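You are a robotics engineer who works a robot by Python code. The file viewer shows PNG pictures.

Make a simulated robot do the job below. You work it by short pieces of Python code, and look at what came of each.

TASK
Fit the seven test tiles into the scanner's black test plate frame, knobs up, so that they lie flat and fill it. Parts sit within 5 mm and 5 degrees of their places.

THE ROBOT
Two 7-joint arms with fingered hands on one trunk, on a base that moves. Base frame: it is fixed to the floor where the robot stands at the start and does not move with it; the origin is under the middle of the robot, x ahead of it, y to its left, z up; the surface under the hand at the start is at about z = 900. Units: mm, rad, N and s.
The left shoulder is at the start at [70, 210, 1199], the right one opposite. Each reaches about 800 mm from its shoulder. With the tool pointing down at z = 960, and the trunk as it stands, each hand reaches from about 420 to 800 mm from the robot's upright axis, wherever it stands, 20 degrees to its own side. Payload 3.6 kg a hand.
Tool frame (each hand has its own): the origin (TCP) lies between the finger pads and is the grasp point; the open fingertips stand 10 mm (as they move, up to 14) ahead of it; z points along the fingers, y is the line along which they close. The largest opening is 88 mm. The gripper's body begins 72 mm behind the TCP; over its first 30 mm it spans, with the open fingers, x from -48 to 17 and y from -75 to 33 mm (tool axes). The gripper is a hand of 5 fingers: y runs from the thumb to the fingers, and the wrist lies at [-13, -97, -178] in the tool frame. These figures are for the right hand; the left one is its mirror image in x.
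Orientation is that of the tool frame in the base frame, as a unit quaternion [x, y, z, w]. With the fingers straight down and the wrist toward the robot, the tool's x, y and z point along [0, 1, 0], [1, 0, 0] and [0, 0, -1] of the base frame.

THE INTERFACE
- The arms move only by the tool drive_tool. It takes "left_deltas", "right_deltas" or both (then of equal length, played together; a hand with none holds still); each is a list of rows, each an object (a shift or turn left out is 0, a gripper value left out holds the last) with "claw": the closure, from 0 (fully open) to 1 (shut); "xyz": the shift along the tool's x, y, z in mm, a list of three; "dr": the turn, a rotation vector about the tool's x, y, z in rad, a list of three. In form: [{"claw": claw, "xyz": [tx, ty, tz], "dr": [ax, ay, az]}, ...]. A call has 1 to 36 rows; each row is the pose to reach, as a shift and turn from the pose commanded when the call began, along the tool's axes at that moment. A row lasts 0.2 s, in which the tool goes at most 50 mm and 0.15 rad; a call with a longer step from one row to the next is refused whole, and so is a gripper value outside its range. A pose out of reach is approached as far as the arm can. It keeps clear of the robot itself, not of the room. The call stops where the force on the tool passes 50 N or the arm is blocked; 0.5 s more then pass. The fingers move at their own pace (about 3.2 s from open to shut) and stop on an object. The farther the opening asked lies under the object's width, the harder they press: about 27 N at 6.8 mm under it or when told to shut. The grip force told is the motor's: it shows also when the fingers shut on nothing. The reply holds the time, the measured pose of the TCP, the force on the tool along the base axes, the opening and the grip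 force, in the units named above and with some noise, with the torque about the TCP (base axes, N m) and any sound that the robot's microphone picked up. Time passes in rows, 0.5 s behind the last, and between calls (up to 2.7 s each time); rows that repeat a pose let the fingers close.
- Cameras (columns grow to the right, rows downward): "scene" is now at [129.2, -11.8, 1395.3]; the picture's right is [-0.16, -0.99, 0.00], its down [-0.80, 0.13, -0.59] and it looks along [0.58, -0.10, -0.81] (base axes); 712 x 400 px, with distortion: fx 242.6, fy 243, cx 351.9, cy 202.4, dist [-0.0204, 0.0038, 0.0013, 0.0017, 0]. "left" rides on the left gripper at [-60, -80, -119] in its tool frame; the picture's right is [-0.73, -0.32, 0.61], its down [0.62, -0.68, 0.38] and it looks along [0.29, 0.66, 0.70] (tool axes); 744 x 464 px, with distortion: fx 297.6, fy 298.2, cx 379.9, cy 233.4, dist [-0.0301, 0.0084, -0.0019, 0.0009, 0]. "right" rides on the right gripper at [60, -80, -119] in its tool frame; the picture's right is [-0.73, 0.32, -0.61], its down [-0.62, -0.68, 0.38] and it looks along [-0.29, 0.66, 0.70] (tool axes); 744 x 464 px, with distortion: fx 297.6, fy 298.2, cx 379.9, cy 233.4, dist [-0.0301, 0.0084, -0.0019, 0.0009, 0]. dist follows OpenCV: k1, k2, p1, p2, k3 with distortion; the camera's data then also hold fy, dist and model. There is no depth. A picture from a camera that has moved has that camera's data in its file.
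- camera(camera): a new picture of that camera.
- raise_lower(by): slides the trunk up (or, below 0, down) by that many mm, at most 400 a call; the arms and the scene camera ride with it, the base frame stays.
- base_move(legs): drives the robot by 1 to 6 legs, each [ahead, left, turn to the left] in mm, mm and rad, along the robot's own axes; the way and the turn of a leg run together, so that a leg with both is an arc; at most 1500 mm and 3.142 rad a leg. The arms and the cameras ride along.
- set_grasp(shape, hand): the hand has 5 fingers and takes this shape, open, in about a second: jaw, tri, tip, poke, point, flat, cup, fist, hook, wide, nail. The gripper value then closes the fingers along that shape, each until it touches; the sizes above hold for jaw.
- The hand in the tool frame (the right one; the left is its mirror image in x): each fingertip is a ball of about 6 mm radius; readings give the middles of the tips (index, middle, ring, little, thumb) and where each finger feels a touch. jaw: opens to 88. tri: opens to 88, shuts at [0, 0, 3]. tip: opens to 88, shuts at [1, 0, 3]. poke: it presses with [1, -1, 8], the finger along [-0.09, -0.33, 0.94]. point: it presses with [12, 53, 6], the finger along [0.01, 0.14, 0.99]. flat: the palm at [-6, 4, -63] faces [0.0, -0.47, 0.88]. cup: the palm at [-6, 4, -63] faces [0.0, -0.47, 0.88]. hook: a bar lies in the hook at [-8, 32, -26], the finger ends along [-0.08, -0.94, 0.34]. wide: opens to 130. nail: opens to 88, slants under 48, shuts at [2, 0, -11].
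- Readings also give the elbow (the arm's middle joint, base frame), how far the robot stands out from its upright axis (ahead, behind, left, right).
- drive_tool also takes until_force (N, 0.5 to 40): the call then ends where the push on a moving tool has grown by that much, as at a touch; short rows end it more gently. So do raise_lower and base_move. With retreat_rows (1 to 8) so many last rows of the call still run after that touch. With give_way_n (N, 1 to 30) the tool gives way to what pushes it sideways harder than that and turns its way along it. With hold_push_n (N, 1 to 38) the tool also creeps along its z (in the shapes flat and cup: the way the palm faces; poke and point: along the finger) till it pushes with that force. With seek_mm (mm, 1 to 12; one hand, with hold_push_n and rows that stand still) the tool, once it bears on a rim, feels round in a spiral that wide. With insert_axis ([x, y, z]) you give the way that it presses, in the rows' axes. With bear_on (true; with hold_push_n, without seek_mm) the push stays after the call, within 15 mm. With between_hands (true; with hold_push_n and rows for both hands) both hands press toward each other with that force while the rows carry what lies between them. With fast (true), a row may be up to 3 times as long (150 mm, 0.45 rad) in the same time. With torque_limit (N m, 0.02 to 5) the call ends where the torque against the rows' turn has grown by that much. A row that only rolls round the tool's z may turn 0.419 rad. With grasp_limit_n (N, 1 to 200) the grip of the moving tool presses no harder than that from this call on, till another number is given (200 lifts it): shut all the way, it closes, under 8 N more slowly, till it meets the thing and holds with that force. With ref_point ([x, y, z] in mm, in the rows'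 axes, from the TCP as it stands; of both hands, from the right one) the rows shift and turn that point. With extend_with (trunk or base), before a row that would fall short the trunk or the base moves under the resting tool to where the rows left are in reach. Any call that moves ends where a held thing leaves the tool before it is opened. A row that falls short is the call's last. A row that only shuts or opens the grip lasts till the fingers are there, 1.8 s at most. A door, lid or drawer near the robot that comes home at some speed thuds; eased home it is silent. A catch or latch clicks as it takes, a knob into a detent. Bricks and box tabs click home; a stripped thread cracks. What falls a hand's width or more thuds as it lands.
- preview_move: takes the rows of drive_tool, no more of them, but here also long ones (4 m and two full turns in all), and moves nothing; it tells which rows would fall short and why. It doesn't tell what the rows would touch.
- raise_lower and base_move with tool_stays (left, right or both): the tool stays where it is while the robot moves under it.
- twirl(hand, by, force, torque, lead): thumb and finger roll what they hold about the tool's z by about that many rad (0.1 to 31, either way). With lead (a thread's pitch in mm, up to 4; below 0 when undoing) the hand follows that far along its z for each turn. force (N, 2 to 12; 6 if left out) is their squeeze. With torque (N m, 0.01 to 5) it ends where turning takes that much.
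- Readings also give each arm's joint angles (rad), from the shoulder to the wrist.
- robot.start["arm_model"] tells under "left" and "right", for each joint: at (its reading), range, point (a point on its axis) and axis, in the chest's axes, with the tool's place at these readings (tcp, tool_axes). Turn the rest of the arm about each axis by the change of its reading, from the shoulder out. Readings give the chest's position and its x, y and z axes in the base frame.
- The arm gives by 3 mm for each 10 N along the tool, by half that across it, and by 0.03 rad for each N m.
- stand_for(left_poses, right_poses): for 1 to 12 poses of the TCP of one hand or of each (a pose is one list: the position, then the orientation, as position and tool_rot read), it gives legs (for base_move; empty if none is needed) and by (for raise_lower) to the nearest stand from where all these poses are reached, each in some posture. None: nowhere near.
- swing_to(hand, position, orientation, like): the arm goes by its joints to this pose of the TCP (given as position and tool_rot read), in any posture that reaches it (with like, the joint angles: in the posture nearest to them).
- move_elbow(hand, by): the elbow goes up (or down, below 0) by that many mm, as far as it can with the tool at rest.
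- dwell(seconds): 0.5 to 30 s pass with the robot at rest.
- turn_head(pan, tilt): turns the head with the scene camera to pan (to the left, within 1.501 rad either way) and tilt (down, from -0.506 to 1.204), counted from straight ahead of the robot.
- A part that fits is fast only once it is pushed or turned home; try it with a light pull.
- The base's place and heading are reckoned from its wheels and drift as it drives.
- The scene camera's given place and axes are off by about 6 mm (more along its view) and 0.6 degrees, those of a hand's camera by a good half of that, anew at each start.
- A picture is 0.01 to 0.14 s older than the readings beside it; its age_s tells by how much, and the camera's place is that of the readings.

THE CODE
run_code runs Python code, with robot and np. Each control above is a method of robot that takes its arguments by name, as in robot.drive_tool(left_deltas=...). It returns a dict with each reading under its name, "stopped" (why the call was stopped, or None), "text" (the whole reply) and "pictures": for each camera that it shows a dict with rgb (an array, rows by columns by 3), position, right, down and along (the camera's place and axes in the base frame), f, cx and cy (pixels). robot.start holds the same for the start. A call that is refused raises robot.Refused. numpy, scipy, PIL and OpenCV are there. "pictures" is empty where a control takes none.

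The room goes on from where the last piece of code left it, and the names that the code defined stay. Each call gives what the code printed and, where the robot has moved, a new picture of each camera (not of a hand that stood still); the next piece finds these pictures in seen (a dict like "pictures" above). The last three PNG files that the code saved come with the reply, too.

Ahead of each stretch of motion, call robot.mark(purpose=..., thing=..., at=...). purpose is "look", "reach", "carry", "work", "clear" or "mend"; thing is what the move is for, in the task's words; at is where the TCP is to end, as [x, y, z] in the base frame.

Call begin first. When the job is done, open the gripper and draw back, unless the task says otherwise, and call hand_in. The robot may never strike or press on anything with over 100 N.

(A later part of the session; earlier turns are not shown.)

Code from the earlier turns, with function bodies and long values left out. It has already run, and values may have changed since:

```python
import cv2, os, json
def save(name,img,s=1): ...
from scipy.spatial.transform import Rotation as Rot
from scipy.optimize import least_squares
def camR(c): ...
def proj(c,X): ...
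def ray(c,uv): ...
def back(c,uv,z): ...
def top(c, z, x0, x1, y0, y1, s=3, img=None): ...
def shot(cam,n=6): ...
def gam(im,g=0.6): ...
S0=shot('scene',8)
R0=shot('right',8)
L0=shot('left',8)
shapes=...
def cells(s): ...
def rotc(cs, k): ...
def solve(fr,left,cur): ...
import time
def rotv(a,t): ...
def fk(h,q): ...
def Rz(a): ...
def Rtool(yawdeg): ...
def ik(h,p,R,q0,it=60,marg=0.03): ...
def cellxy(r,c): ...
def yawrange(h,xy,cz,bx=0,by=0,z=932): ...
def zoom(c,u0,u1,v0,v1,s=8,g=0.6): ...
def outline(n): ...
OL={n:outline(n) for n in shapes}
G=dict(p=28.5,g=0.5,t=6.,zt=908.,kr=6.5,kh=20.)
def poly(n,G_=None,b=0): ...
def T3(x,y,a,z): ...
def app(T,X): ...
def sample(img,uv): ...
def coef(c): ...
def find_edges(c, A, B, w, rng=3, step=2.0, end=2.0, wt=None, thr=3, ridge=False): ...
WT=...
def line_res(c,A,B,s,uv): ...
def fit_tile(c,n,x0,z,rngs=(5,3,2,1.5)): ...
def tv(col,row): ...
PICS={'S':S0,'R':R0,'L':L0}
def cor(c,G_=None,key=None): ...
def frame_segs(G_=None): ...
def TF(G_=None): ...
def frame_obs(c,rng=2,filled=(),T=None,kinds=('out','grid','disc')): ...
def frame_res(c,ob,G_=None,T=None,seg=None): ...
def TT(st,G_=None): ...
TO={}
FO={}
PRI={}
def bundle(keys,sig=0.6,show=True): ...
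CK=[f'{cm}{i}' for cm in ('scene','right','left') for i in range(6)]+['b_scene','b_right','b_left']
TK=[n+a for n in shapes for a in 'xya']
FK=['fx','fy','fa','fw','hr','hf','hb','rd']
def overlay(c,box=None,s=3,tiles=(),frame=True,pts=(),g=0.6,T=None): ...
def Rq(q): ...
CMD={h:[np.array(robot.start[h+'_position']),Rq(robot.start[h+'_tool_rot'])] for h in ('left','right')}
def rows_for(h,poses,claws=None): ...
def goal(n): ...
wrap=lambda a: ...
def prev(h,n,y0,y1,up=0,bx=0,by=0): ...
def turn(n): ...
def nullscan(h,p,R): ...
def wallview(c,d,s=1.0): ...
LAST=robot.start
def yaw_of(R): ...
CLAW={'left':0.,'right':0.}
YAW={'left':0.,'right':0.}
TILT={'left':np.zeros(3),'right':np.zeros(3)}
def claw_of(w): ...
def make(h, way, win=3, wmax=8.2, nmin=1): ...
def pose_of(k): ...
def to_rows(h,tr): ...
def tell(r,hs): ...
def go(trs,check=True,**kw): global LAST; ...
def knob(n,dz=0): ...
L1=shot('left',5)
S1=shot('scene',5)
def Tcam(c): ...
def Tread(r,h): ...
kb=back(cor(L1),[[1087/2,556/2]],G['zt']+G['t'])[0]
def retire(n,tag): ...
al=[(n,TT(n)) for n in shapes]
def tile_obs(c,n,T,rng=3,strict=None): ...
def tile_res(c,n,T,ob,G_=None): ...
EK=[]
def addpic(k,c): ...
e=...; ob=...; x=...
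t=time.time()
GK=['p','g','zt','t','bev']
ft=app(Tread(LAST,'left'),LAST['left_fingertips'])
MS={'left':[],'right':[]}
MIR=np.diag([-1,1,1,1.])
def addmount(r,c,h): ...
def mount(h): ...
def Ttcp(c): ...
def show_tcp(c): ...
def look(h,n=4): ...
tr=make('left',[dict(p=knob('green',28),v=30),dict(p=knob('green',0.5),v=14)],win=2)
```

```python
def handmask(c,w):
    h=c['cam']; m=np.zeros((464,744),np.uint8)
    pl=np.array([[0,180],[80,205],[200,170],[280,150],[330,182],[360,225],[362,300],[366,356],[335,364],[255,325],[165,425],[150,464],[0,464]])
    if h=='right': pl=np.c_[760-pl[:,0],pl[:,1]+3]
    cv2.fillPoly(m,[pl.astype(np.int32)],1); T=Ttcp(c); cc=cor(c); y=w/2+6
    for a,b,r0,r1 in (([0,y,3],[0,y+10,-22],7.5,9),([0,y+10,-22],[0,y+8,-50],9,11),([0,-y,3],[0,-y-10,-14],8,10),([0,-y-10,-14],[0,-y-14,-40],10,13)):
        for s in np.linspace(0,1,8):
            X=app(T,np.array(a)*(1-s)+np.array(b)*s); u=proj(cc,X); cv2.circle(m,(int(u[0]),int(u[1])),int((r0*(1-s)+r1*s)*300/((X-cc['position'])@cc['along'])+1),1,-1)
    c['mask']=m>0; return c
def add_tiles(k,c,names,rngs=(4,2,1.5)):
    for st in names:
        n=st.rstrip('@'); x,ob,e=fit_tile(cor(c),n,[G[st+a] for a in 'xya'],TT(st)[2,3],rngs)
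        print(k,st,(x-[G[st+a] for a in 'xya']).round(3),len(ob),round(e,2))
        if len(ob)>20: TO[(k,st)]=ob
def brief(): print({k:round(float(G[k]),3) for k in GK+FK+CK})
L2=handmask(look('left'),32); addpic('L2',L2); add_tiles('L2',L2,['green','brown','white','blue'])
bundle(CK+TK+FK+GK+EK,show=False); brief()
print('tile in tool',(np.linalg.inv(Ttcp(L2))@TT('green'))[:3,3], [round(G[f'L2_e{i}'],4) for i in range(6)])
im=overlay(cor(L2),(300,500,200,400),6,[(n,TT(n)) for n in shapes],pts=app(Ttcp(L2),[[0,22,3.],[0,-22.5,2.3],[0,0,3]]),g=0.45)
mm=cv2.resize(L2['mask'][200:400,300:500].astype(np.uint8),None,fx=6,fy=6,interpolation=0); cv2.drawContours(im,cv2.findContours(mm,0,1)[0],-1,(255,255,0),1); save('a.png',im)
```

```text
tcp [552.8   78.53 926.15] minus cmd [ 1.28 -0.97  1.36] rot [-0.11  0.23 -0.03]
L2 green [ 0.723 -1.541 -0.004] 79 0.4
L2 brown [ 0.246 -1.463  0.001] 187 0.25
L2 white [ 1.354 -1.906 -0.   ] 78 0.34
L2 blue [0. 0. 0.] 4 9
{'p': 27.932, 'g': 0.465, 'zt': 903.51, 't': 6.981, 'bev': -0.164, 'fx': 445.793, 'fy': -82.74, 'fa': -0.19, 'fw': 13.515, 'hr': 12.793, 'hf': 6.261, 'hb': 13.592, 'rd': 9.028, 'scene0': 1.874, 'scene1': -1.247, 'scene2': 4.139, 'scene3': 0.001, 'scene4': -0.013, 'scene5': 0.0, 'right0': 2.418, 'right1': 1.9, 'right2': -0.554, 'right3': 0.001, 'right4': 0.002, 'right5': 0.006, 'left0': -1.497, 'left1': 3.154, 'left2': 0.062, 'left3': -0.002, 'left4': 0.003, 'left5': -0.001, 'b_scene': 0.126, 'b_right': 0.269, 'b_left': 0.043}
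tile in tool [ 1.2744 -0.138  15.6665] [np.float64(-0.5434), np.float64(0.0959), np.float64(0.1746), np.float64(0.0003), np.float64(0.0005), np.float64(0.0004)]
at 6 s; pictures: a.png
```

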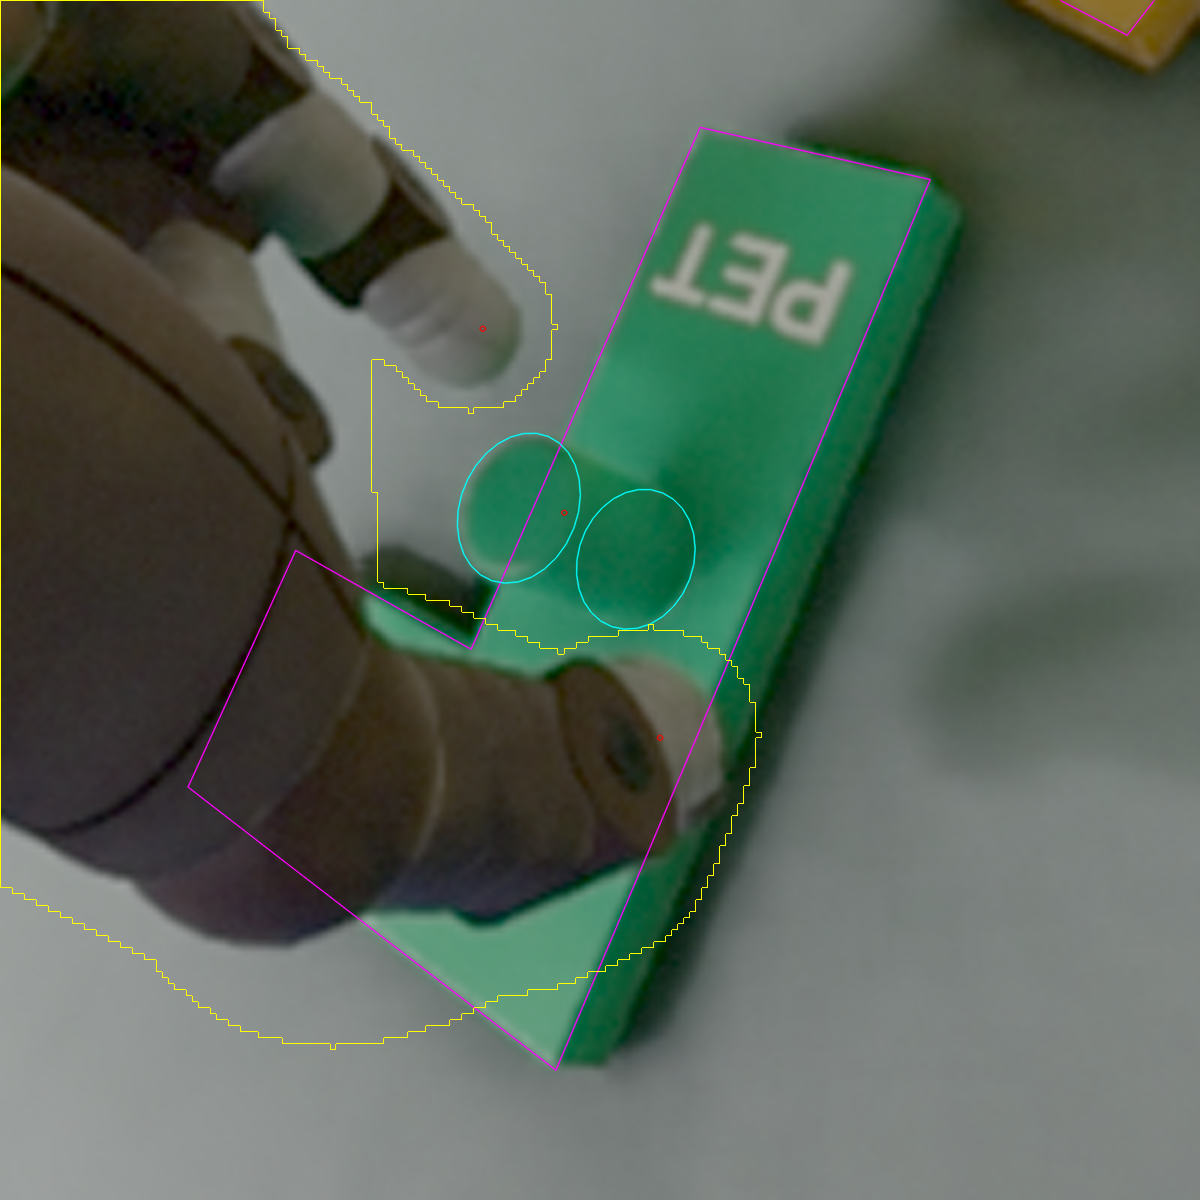

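```python
for k in EK: PRI[k]=(0,0.8 if k[-1] in '012' else 0.0015)
def addpic(k,c):
    PICS[k]=c; c['key']=k
    for i in range(6):
        G[f'{k}_e{i}']=0.; PRI[f'{k}_e{i}']=(0,0.8 if i<3 else 0.0015)
        if f'{k}_e{i}' not in EK: EK.append(f'{k}_e{i}')
def mount_true(h,G_=None):
    g=G_ or G; d=np.array([g[f'{h}{i}'] for i in range(6)]); D=np.eye(4); D[:3,3]=d[:3]; D[:3,:3]=cv2.Rodrigues(d[3:])[0].T
    return mount(h)@D
def Tvis(c): return Tcam(cor(c))@np.linalg.inv(mount_true(c['cam']))
print('tile in tool',(np.linalg.inv(Tvis(L2))@TT('green'))[:3,3], LAST['robot x, y, heading'])
def state(h): return np.r_[CMD[h][0],YAW[h],CLAW[h],TILT[h]]
k=state('left'); k[:3]+=CMD['left'][1]@np.array([0.3,-0.8,3.0]); k2=k.copy(); k2[4]=1
r=go({'left':np.array([k,k2,k2])},grasp_limit_n=15); print(r['text'])
```

```text
tile in tool [ 0.6956 -0.3463 15.86  ] [1.1, -0.5, 0.001]
left t 8.5 pos [552.7, 76.8, 921.8] err [ 1.9 -2.3  0. ] yaw 50.0 roterr [-0.22  0.08  0.01] F [0.3, -0.6, -0.6] M [-0.05, -0.03, 0.03] w 7.0 gf 6.7
   q [1.885, 0.11, -2.318, 1.576, 1.389, -1.293, 2.351] elbow [370.2, 223.8, 1277.1] chest [4.3, -1.1, 1198.9]
   stopped None {'left_mean force': [0.08, -0.15, -0.02], 'left_touch': [[0.3, 4.1, 2.5], None, None, None, [3.4, -7.5, 2.0]], 'right_mean force': [-0.07, 0.24, 0.27], "left joints allow a turn about the tool's z of": [1.571, -0.698]}
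time: 8.5
left_position: [552.7, 76.8, 921.8]
left_tool_rot: [0.342, 0.94, -0.002, 0.0]
left_contact_force: [0.3, -0.6, -0.6]
left_mean force: [0.08, -0.15, -0.02]
left_torque: [-0.05, -0.03, 0.03]
left_grip_width: 7.0
left_grip_force: 6.7
left_shape: tip
left_fingertips: [[-0.8, 6.9, 2.9], [6.4, -2.5, -46.9], [21.3, -5.8, -51.7], [30.2, -6.2, -57.4], [3.0, -11.1, 1.4]]
left_touch: [[0.3, 4.1, 2.5], -, -, -, [3.4, -7.5, 2.0]]
left_joint angles: [1.885, 0.11, -2.318, 1.576, 1.389, -1.293, 2.351]
left_elbow: [370.2, 223.8, 1277.1]
right_position: [544.9, -167.3, 1147.4]
right_tool_rot: [0.708, 0.706, -0.001, -0.001]
right_contact_force: [-0.3, 0.2, -1.0]
right_mean force: [-0.07, 0.24, 0.27]
right_torque: [-0.02, 0.02, 0.0]
right_grip_width: 87.8
right_grip_force: 0.0
right_shape: jaw
right_fingertips: [[4.7, 48.9, 2.5], [-8.6, 50.1, 3.0], [-23.0, 48.7, 0.0], [-36.1, 48.2, -16.0], [0.2, -50.5, 1.1]]
right_joint angles: [1.915, 0.833, -1.583, 1.894, 1.299, -1.414, 1.086]
right_elbow: [284.7, -418.5, 1275.0]
left joints allow a turn about the tool's z of: [1.571, -0.698]
trunk travel left (down, up): [-734.0, 206.0]
robot x, y, heading: [1.1, -0.5, 0.001]
stands out: [608.0, 267.0, 290.0, 482.0]
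chest position: [4.3, -1.1, 1198.9]
chest axes: [[1.0, 0.0, -0.0033], [0.0, 1.0, 0.0008], [0.0033, -0.0008, 1.0]]
head pan, tilt: [-0.164, 0.941]
at 9 s; pictures: scene, left
```

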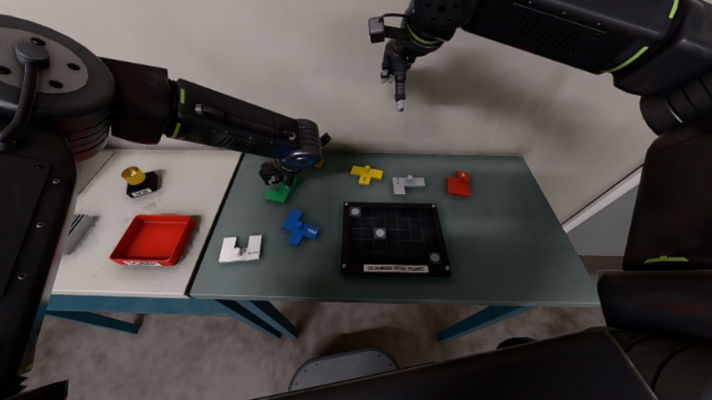

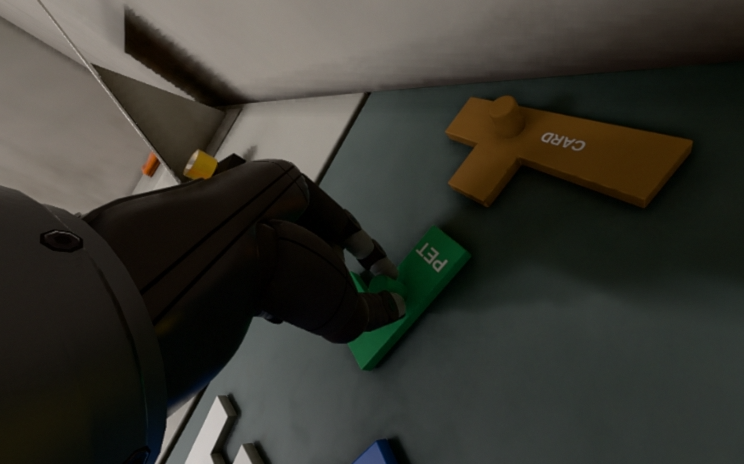

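```python
def fit6(c,n,T0,rngs=(2,1.5,1.5),sig=(50,50,1.0,0.1,0.1,1)):
    def Tx(x):
        T=T0.copy(); T[:3,:3]=Rot.from_rotvec(x[3:]).as_matrix()@T0[:3,:3]; T[:3,3]+=x[:3]; return T
    x=np.zeros(6)
    for rng in rngs:
        ob=tile_obs(c,n,Tx(x),rng)
        def f(x):
            e=tile_res(c,n,Tx(x),ob); sc=0.35 if rng<=2 else 1.5
            return np.r_[np.sign(e)*sc*np.sqrt(np.log1p((e/sc)**2))/0.5,x/np.array(sig)]
        s=least_squares(f,x,x_scale=[1,1,1,.02,.02,.02]); x=s.x
    sd=np.sqrt(np.diag(np.linalg.inv(s.jac.T@s.jac))); T=Tx(x)
    print(n,'pos',T[:3,3].round(2),'yaw',round(np.degrees(np.arctan2(T[1,0],T[0,0])),2),'tilt',np.degrees([-T[1,2],T[0,2]]).round(2),'sd',sd[:3].round(2),np.degrees(sd[3:]).round(2),'n',len(ob),'med',np.median(np.abs(tile_res(c,n,T,ob))).round(2))
    return T,ob
def locate(c,tiles=(),frame=False,filled=(),rngs=(5,3,2,1.5)):
    k=c['key']; ks=[f'{k}_e{i}' for i in range(6)]
    for rng in rngs:
        cc=cor(c); obs={st:tile_obs(cc,st.rstrip('@'),TT(st),rng) for st in tiles}; fo=frame_obs(cc,rng,filled) if frame else []
        seg=frame_segs(); sc=0.35 if rng<=2 else 1.5
        def f(x):
            g=dict(G); g.update(zip(ks,x)); cc=cor(c,g)
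            e=[tile_res(cc,st.rstrip('@'),TT(st),ob) for st,ob in obs.items() if len(ob)]
            if len(fo): e.append(frame_res(cc,fo,seg=seg))
            e=np.concatenate(e); return np.r_[np.sign(e)*sc*np.sqrt(np.log1p((e/sc)**2))/0.6,x/[PRI[a][1] for a in ks]]
        s=least_squares(f,[G[a] for a in ks],x_scale=[1,1,1,.003,.003,.003]); G.update(zip(ks,s.x))
    for st,ob in obs.items():
        if len(ob)>15: TO[(k,st)]=ob
    if len(fo)>10: FO[k]=fo
    print(k,'shift',(s.x[:3]@camR(c)).round(2),np.degrees(s.x[3:]).round(2),'n',{st:len(o) for st,o in obs.items()},len(fo),'rms',round(np.sqrt(np.mean(s.fun**2))*.6,2))
L3=handmask(look('left'),8); addpic('L3',L3); locate(L3,['brown','white','blue'])
Tg=TT('green'); Tg[:3,:3]=Rz(np.radians(-20))@Tg[:3,:3]
pp=back(cor(L3),[[435,226],[470,253],[362,366]],Tg[2,3]); d=pp[1]-pp[2]; a=np.arctan2(d[1],d[0]); print(np.degrees(a))
Tg[:3,:3]=Rz(a); Tg[:3,3]=(pp[0]+pp[2])/2
Tg,ob=fit6(cor(L3),'green',Tg,(4,2,1.5,1.5),(50,50,.3,.01,.01,1))
print('in tool',(np.linalg.inv(Tvis(L3))@Tg)[:3,3])
save('a.png',overlay(cor(L3),(300,500,200,400),6,[('green',Tg)],pts=app(Tvis(L3),[LAST['left_fingertips'][0],LAST['left_fingertips'][4]]),g=0.45))
```

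```text
tcp [551.96  78.37 922.71] minus cmd [ 1.2  -0.7   0.91] rot [-0.2   0.13  0.03]
L3 shift [ 0.2  -0.5  -0.32] [-0.03  0.01 -0.08] n {'brown': 188, 'white': 78, 'blue': 4} 0 rms 0.17
-29.14801892654076
green pos [548.77  79.14 910.72] yaw -26.51 tilt [-0.01 -0.25] sd [0.11 0.16 0.29] [0.44 0.45 0.31] n 90 med 0.13
in tool [ 3.4025 -1.2564 11.7312]
at 9 s; pictures: a.png
```

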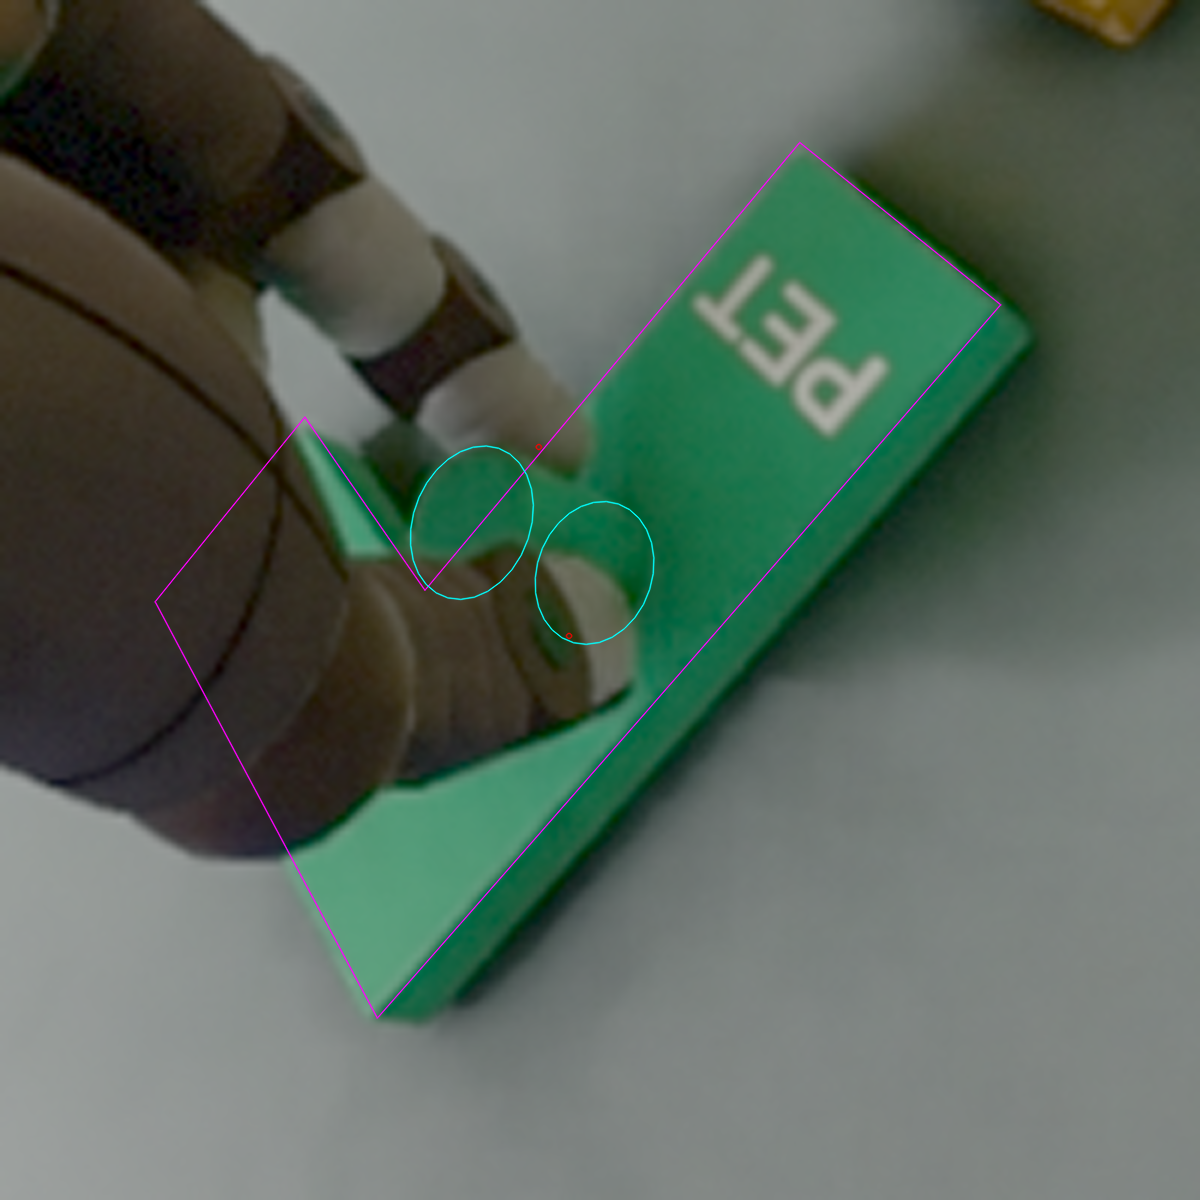

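```python
H3=np.linalg.inv(Tvis(L3))@Tg
robot.mark(purpose='carry',thing='green test tile',at=[float(goal('green')[0]),float(goal('green')[1]),928.])
r=go({'left':make('left',[dict(p=CMD['left'][0]+[0,0,36],v=14)],win=2)}); print(r['left_fingertips'],r.get('left_touch'))
def inhand(c,n,H,rngs=(4,2,1.5,1.5),sig=(50,50,1.0,0.1,0.1,1)):
    T,ob=fit6(cor(c),n,Tvis(c)@H,rngs,sig); H2=np.linalg.inv(Tvis(c))@T
    print('  in tool',H2[:3,3].round(2),'change',(H2-H)[:3,3].round(2),np.degrees(Rot.from_matrix(H2[:3,:3]@H[:3,:3].T).as_rotvec()).round(2)); return T,H2,ob
```

```text
left t 10.2 pos [552.2, 77.3, 957.4] err [ 1.4 -1.8 -0.4] yaw 50.0 roterr [-0.22  0.08  0.01] F [-0.4, 0.9, -1.2] M [-0.02, -0.03, 0.0] w 8.1 gf 11.0
   q [1.951, 0.141, -2.274, 1.609, 1.431, -1.339, 2.307] elbow [360.9, 231.1, 1295.7] chest [4.4, -1.1, 1198.9]
   stopped None {'left_touch': [[0.5, 5.0, 2.3], None, None, None, [0.2, -7.8, 2.2]], "left joints allow a turn about the tool's z of": [1.396, -0.698]}
[[-1.2, 8.1, 3.1], [6.7, -1.2, -49.4], [20.4, -3.6, -55.0], [30.2, -4.5, -60.3], [-1.0, -13.1, 2.3]] [[0.5, 5.0, 2.3], None, None, None, [0.2, -7.8, 2.2]]
at 10 s; pictures: scene, left
```

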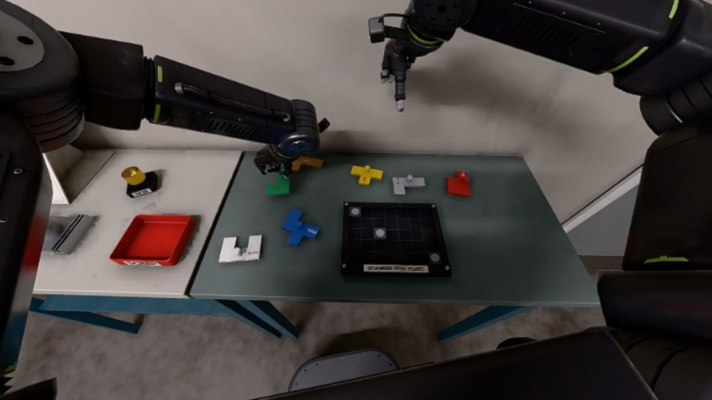

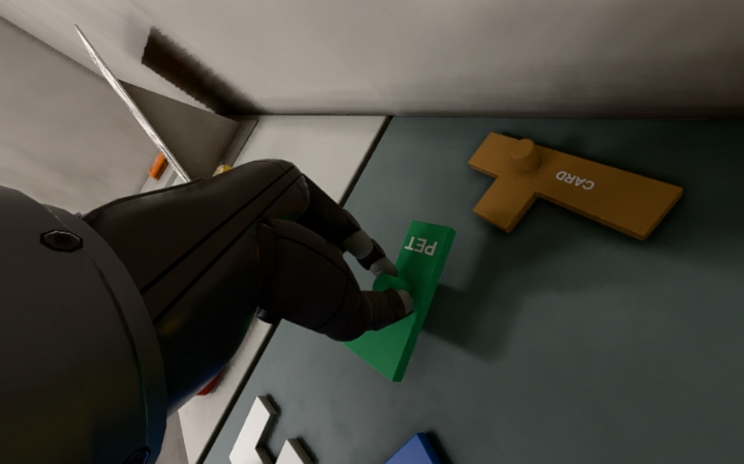

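```python
L4=handmask(look('left'),8); addpic('L4',L4); locate(L4,['brown','white','blue'])
Tg4,H4,ob=inhand(L4,'green',H3)
save('a.png',overlay(cor(L4),(300,500,200,400),6,[('green',Tg4)],g=0.45))
```

```text
tcp [552.35  77.09 958.32] minus cmd [ 1.58 -1.99  0.52] rot [-0.24  0.21 -0.02]
L4 shift [-0.3   0.93 -0.59] [-0.07  0.04  0.02] n {'brown': 168, 'white': 68, 'blue': 14} 0 rms 0.15
green pos [542.21  84.34 945.98] yaw -30.66 tilt [0.81 1.27] sd [41.15 25.13  0.98] [3.28 3.13 2.92] n 10 med 0.31
  in tool [11.66 -1.62 11.86] change [ 8.26 -0.36  0.12] [0.38 1.73 4.14]
at 10 s; pictures: a.png
```

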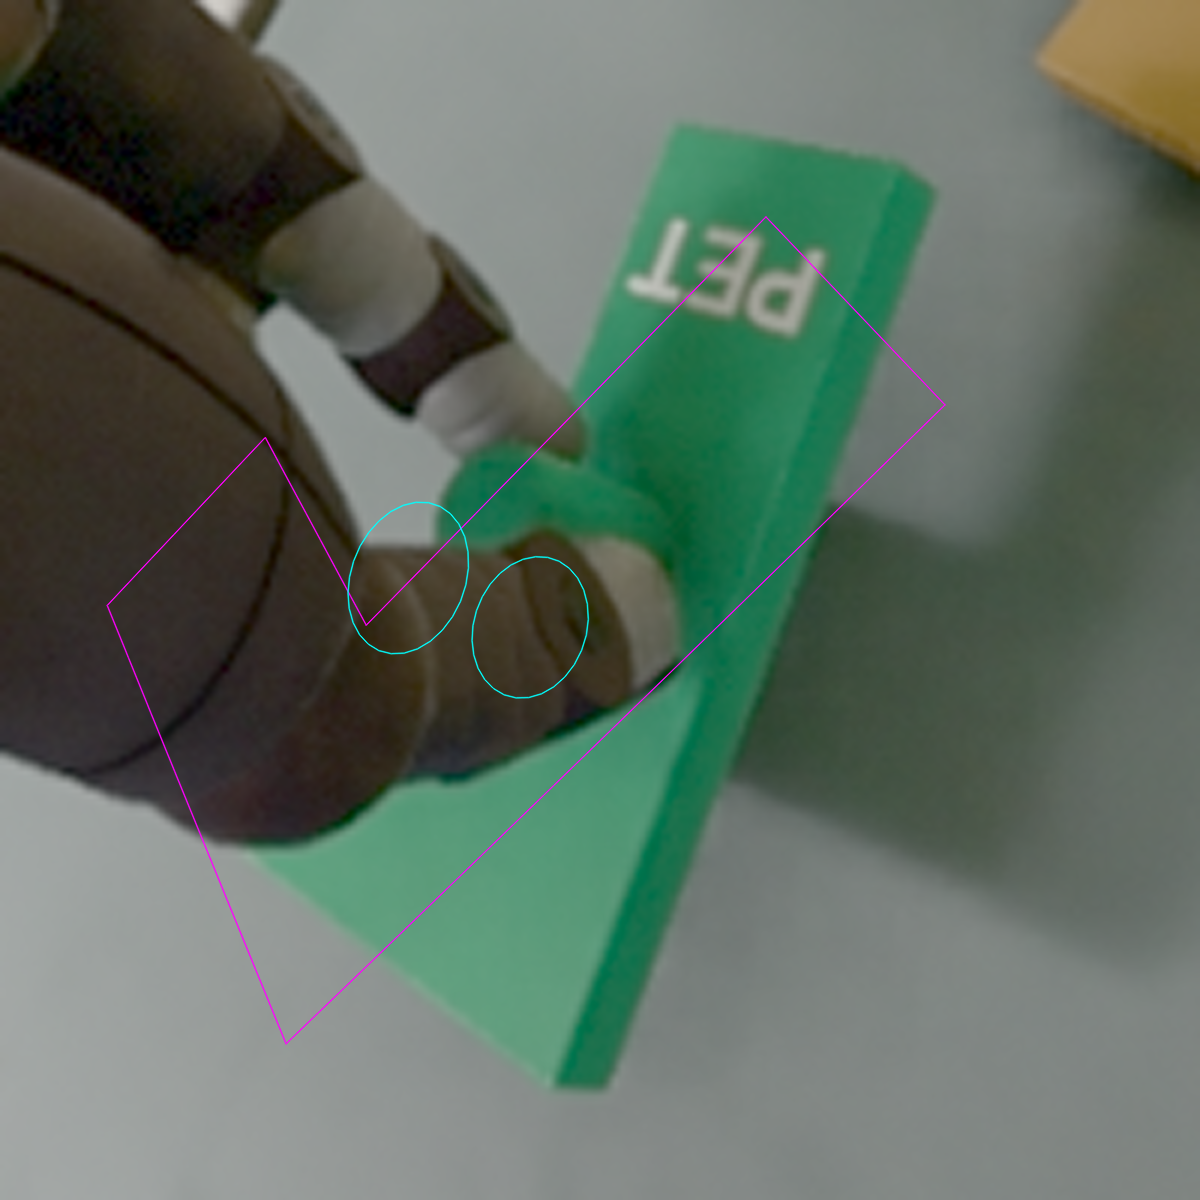

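```python
print(poly('green'))
def pnp(c,T0,Xl,uv):
    def Tx(x):
        T=T0.copy(); T[:3,:3]=Rot.from_rotvec(x[3:]).as_matrix()@T0[:3,:3]; T[:3,3]+=x[:3]; return T
    s=least_squares(lambda x:np.r_[(proj(c,app(Tx(x),Xl))-uv).ravel(),x[2]/1.5],np.zeros(6)); print('pnp',s.fun.round(1)); return Tx(s.x)
a=G['p']*1.5-G['g']; b=G['p']*.5-G['g']
T0=Tvis(L4)@H3; T0[:3,:3]=Rz(G['greena'])
T1=pnp(cor(L4),T0,[[a,b,0],[a,-b,0],[a,-b,-7],[-a,-b,0],[-a,-b,-7],[0,0,18]],np.array([[676,120],[898,162],[940,190],[554,1090],[608,1090],[492,515]])/6-.5+[300,200])
Tg4,H4,ob=inhand(L4,'green',np.linalg.inv(Tvis(L4))@T1,(2,1.5,1.5)); print(H4)
save('a.png',overlay(cor(L4),(300,500,200,400),6,[('green',Tg4)],g=0.45))
```

```text
[[-41.4326 -13.5006   0.    ]
 [ 41.4326 -13.5006   0.    ]
 [ 41.4326  13.5006   0.    ]
 [-14.4315  13.5006   0.    ]
 [-14.4315  41.4326   0.    ]
 [-41.4326  41.4326   0.    ]]
pnp [-0.4  0.2  0.6 -0.2  0.  -0.   0.2 -0.1 -0.1  0.1 -0.5 -0.  -0.4]
green pos [549.78  77.7  944.59] yaw -4.09 tilt [-4.26 -1.28] sd [0.23 0.19 0.25] [0.79 0.91 0.59] n 73 med 0.17
  in tool [ 1.59 -1.83 13.24] change [ 0.68 -0.07  0.9 ] [ 1.46 -0.32  0.21]
[[-0.8093  0.5838  0.0647  1.5934]
 [ 0.5866  0.809   0.0384 -1.8299]
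 [-0.03    0.069  -0.9972 13.2447]
 [ 0.      0.      0.      1.    ]]
at 10 s; pictures: a.png
```

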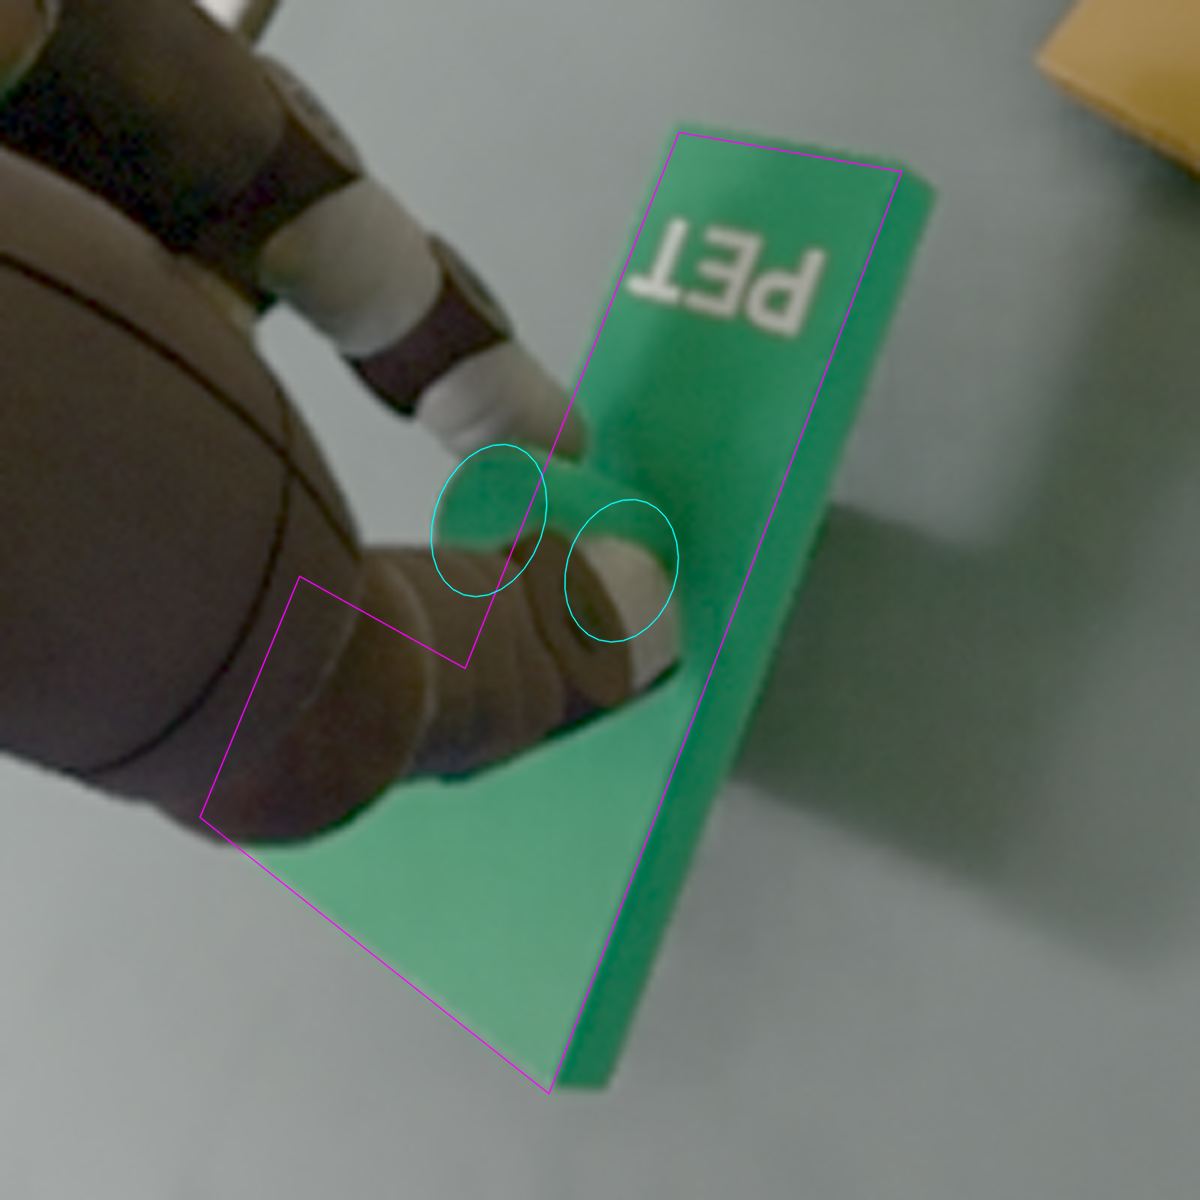

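```python
def Tgoal(n,dz=0,off=(0,0,0)):
    x,y,a=goal(n); o=Rz(G['fa'])@np.array([off[0],off[1],0]); return T3(x+o[0],y+o[1],a+np.radians(off[2]),G['zt']+G['hf']+G['t']+dz)
def decomp(T,near):
    z=T[:3,2]; ax=np.cross([0,0,-1.],z); s=np.linalg.norm(ax); tl=ax/(s+1e-12)*np.arcsin(s)
    y=yaw_of(Rot.from_rotvec(-tl).as_matrix()@T[:3,:3]); return dict(p=T[:3,3].copy(),yaw=near+wrap(y-near),tilt=tl)
w=decomp(Tgoal('green',17)@np.linalg.inv(H4),-135); print(w)
w1=dict(w); w1['p']=w['p']+[0,0,14]
tr=make('left',[w1,dict(p=w['p'],v=14)]); print(len(tr))
r=go({'left':tr}); print(r['left_fingertips'])
```

```text
{'p': array([ 410.4501, -104.0201,  946.9265]), 'yaw': np.float64(-136.75328843805246), 'tilt': array([-0.0735, -0.0164, -0.    ])}
27
left t 13.8 pos [469.8, -34.0, 961.0] err [59.3 70.  14.1] yaw -62.0 roterr [ 0.5   4.62 74.64] F [0.5, -0.3, 0.5] M [-0.03, 0.0, 0.01] w 0.0 gf 3.8
   q [1.934, 0.387, -2.21, 1.915, 1.274, -0.374, 0.682] elbow [349.9, 303.2, 1289.6] chest [4.1, -0.9, 1199.1]
   stopped stopped in row 16 (left hand): the held thing left the tool; the commanded pose is now the measured one {"left joints allow a turn about the tool's z of": [0.0, -2.618], 'stopped in row 16 (left hand)': 'the held thing left the tool; the commanded pose is now the measured one'}
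[[-2.0, 2.8, 3.6], [7.8, -2.3, -39.2], [21.0, -6.0, -46.9], [29.8, -7.2, -52.6], [1.8, -5.7, 2.8]]
at 14 s; pictures: scene, left
```

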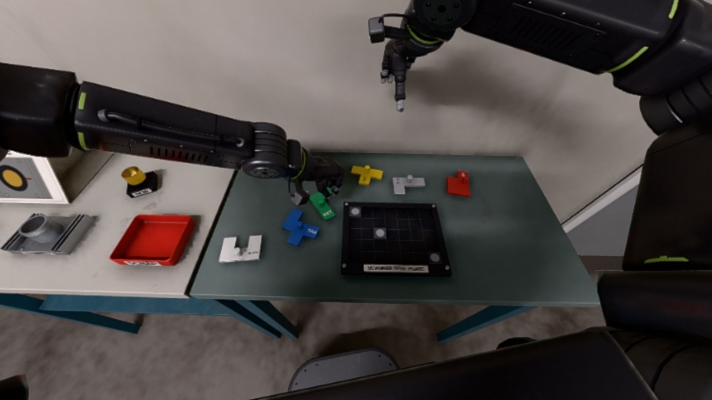

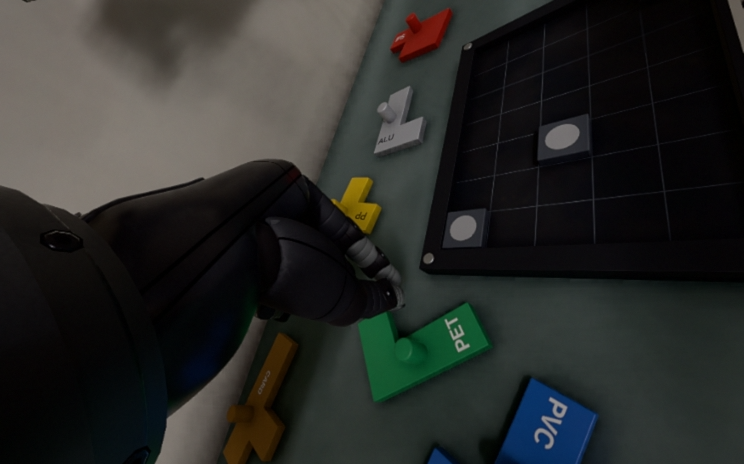

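```python
def resync(h,T):
    w=decomp(T,yaw_of(T[:3,:3])); CMD[h]=[T[:3,3].copy(),T[:3,:3].copy()]; YAW[h]=w['yaw']; TILT[h]=w['tilt']
L5=handmask(look('left'),0); addpic('L5',L5); resync('left',Ttcp(L5)); print(YAW,TILT)
S5=look('scene'); addpic('S5',S5)
CH={'brown':[1,0,-1],'yellow':[.5,.5,-.8],'grey':[.33,.33,.33],'red':[1,-.5,-.4],'green':[-.9,1,0],'blue':[-.9,0,1],'white':[.33,.33,.33]}
def tile_obs(c,n,T,rng=3,strict=None):
    strict=(c['cam']!='scene' and np.linalg.norm(T[:3,3]-c['position'])<300) if strict is None else strict
    Pw=app(T,poly(n)); ob=[]; nm=n.rstrip('0123456789@')
    kn=proj(c,app(T,np.array([[G['kr']*np.cos(a),G['kr']*np.sin(a),z] for z in (0,G['kh']) for a in np.linspace(0,6.28,24)])))
    hull=cv2.convexHull(kn.astype(np.float32)); dn=-T[:3,2]*G['t']; topf=proj(c,Pw).astype(np.float32)
    for i in range(len(Pw)):
        A,B=Pw[i],Pw[(i+1)%len(Pw)]; w=np.cross(T[:3,2],B-A); w/=np.linalg.norm(w)
        M=(A+B)/2; q=proj(c,np.array([M,M+(B-A)*.02,M+dn])); tg=q[1]-q[0]; tg/=np.linalg.norm(tg)+1e-9
        sw=abs((q[2]-q[0])@[tg[1],-tg[0]]) if (c['position']-M)@w<0 else 0
        if sw<=0.7: jobs=[(0,0,CH[nm])]
        elif nm in('grey','white'): jobs=[(0,1,WT[nm])] if (sw>2.8 or rng>2 or not strict) else []
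        else: jobs=[(1,0,CH[nm])]+([(0,1,WT[nm])] if sw>2.8 and rng<=2 else [])
        if not strict and sw<2.8: jobs=[(0,0,WT[nm])]
        for lv,bv,wt in jobs:
            uv,s=find_edges(c,A+lv*dn,B+lv*dn,w,rng,wt=wt,end=2.5,thr=2)
            for u,ss in zip(uv,s):
                pt=(float(u[0]),float(u[1]))
                if lv and sw>3 and cv2.pointPolygonTest(topf,pt,True)>-2: continue
                if cv2.pointPolygonTest(hull,pt,True)<-2.5: ob.append((i,ss,u[0],u[1],lv,bv))
    return np.array(ob).reshape(-1,6)
locate(L5,['brown','blue','grey','red','yellow'],True)
retire('green','1')
pp=back(cor(L5),[[467,302],[492,346],[374,401]],TT('green')[2,3]); d=pp[1]-pp[2]
G['greenx'],G['greeny']=((pp[0]+pp[2])/2)[:2]; G['greena']=np.arctan2(d[1],d[0])
add_tiles('L5',L5,['green','blue','yellow','grey','red','brown'])
bundle(CK+TK+FK+GK+EK,show=False); brief(); print(knob('green'),np.degrees(G['greena']),turn('green'))
save('a.png',overlay(cor(L5),(200,744,0,464),3,[(n,TT(n)) for n in shapes],g=0.45))
save('b.png',zoom(L5,400,744,90,300,4,0.4))
```

```text
tcp [467.62 -33.68 960.71] minus cmd [-2.18  0.32 -0.29] rot [ 0.49  4.71 74.79]
{'left': np.float64(-61.83395646716588), 'right': 0.0} {'left': array([-0.0435, -0.0096, -0.    ]), 'right': array([0., 0., 0.])}
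L5 shift [0.43 0.25 0.8 ] [ 0.07 -0.04  0.1 ] n {'brown': 162, 'blue': 46, 'grey': 105, 'red': 158, 'yellow': 78} 526 rms 0.19
L5 green [0.233 0.068 0.02 ] 141 0.11
L5 blue [ 0.084 -0.201 -0.003] 48 0.19
L5 yellow [0.277 0.003 0.002] 78 0.13
L5 grey [ 0.497 -0.217  0.002] 106 0.16
L5 red [0.247 0.214 0.016] 157 0.28
L5 brown [-0.016 -0.042  0.   ] 162 0.12
{'p': 27.947, 'g': 0.562, 'zt': 903.571, 't': 7.075, 'bev': -0.063, 'fx': 445.582, 'fy': -82.674, 'fa': -0.191, 'fw': 13.56, 'hr': 12.245, 'hf': 5.945, 'hb': 12.97, 'rd': 9.049, 'scene0': 1.384, 'scene1': 0.401, 'scene2': 4.132, 'scene3': -0.001, 'scene4': -0.014, 'scene5': -0.001, 'right0': 2.113, 'right1': 1.333, 'right2': -0.853, 'right3': 0.003, 'right4': 0.001, 'right5': 0.006, 'left0': -1.291, 'left1': 3.299, 'left2': -0.174, 'left3': -0.002, 'left4': 0.004, 'left5': -0.002, 'b_scene': 0.15, 'b_right': 0.359, 'b_left': 0.14}
[480.1717  -6.5765 923.6456] -156.4916792417058 -34.457750686898976
at 14 s; pictures: a.png, b.png
```

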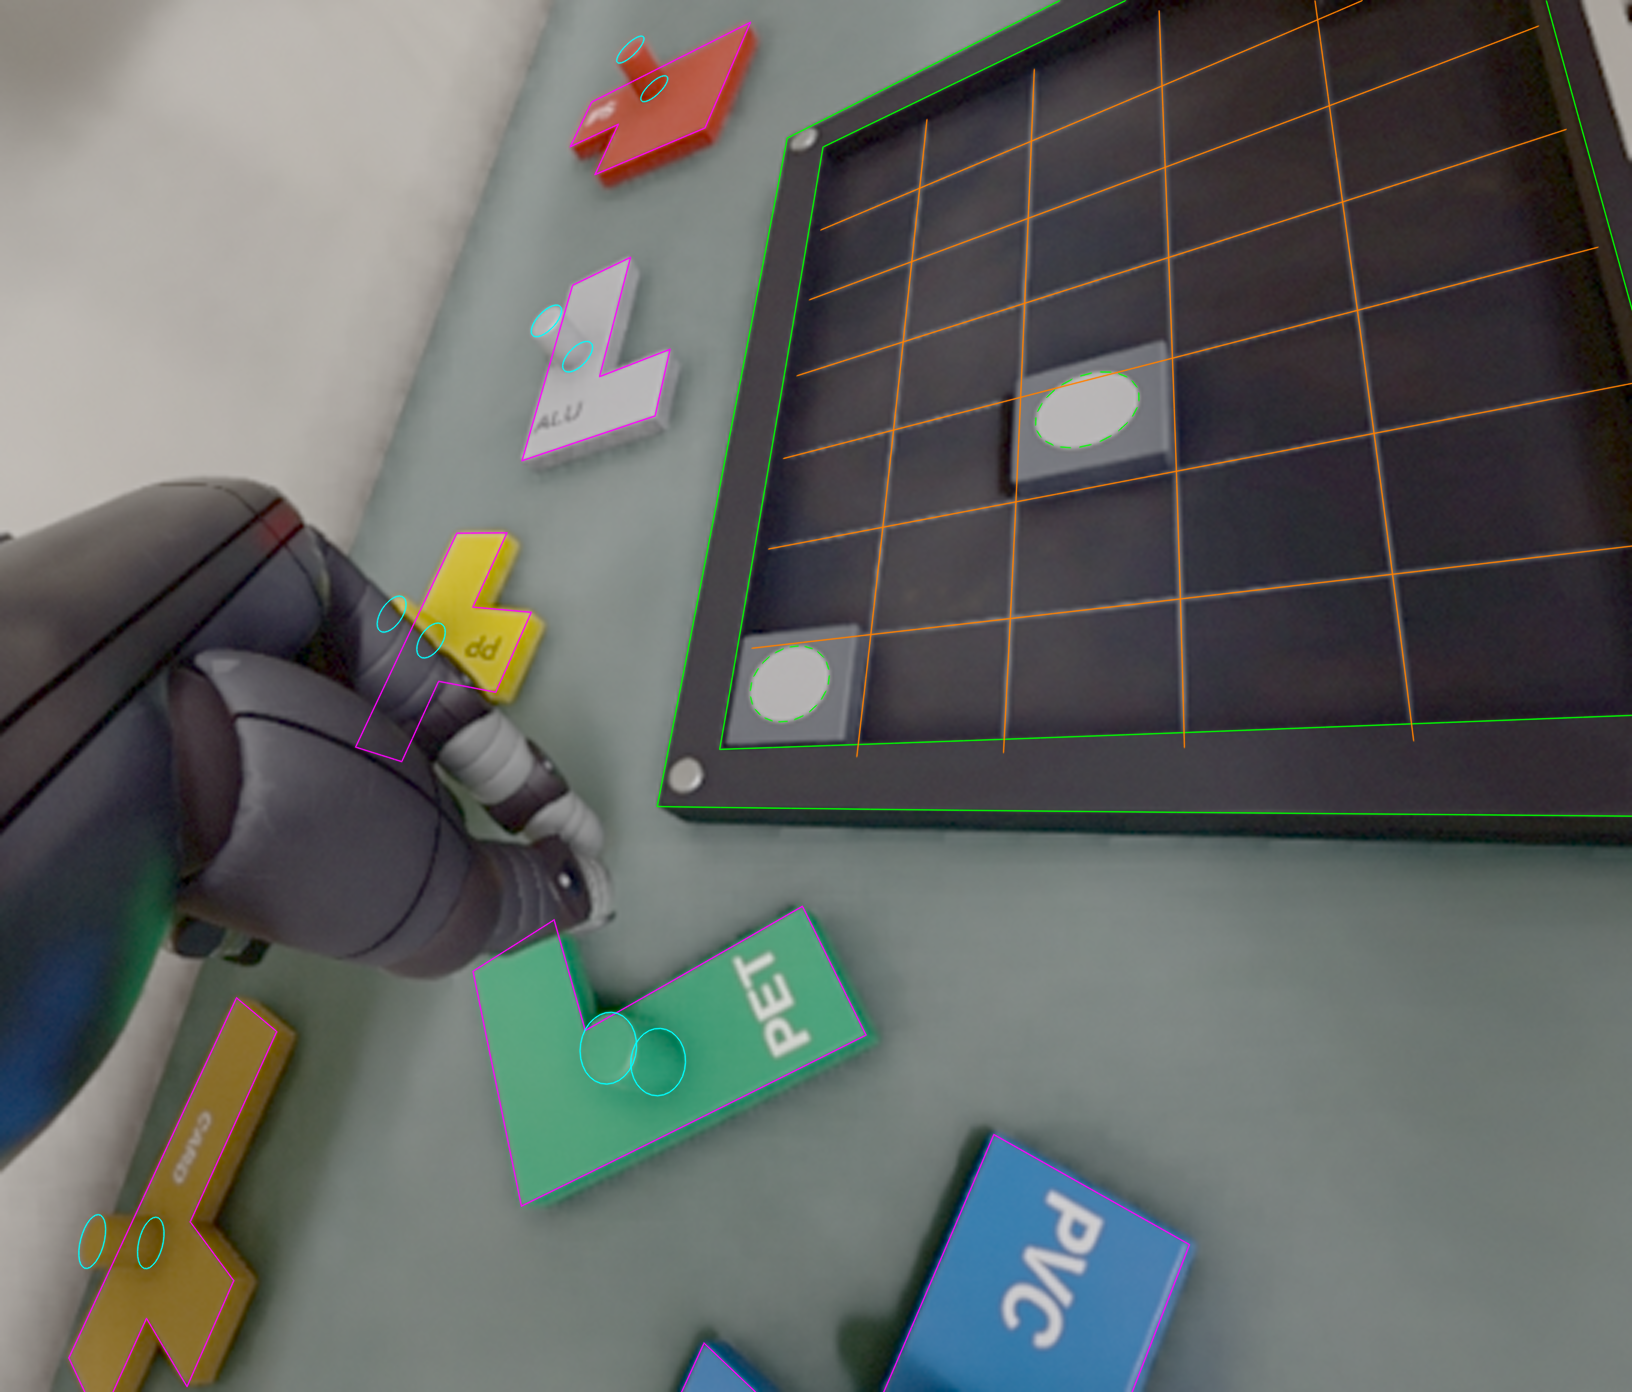

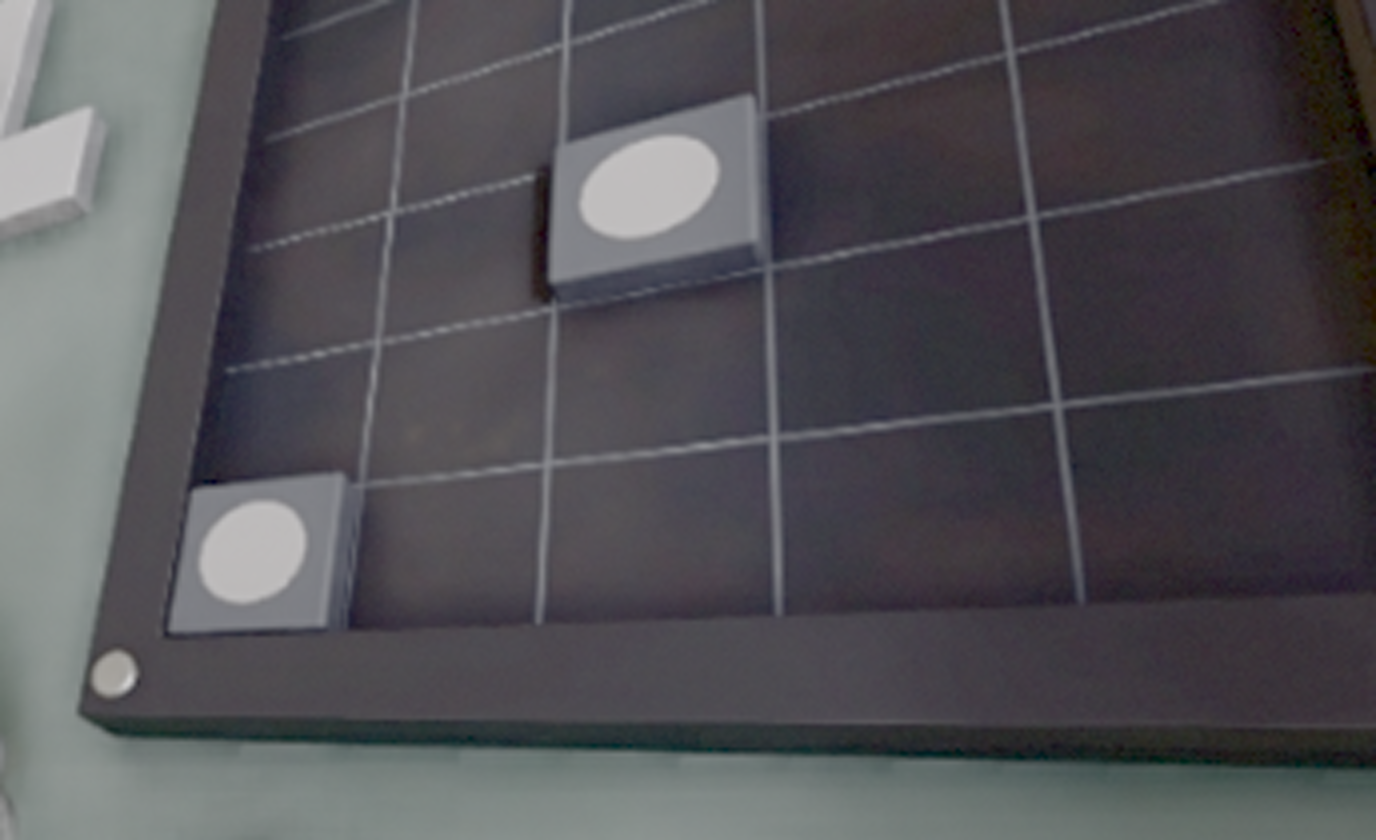

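```python
robot.mark(purpose='mend',thing='green test tile',at=[float(a) for a in knob('green')])
r=robot.set_grasp(shape='tri',hand='left'); LAST=r; CLAW['left']=0.; print(r['left_fingertips'],r['left_position'],r['left_grip_width'])
ft=np.array(r['left_fingertips']); ox=(ft[0,0]+ft[1,0])/2; print(ox)
R_=Rtool(-62); tgt=knob('green',0)-R_@np.array([ox*0.7,0,0])
tr=make('left',[dict(p=tgt+[0,0,24],yaw=-62,tilt=np.zeros(3),claw=claw_of(45),v=12,n=4),dict(p=tgt,claw=claw_of(30),v=10)],win=2); print(len(tr))
r=go({'left':tr}); print(r['left_fingertips'])
```

```text
[[-5.7, 43.3, 4.2], [8.2, 43.7, 3.8], [21.0, -6.0, -46.9], [29.8, -7.2, -52.6], [0.2, -48.0, 1.7]] [469.9, -33.7, 960.8] 83.1
1.2499999999999996
9
left t 17.2 pos [481.2, -6.5, 923.2] err [ 1.8  0.5 -0.4] yaw -61.9 roterr [-0.17  0.19  0.13] F [-0.1, 0.2, 0.4] M [0.04, 0.02, 0.0] w 29.3 gf 0.1
   q [1.822, 0.442, -2.194, 1.859, 1.304, -0.41, 0.524] elbow [354.5, 319.4, 1253.6] chest [4.3, -0.4, 1196.8]
   stopped None {"left joints allow a turn about the tool's z of": [0.0, -2.618]}
[[-7.0, 19.9, 2.2], [6.9, 18.9, 3.4], [21.0, -6.0, -46.9], [31.3, -6.3, -53.4], [0.6, -18.2, 2.0]]
at 17 s; pictures: scene, left
```

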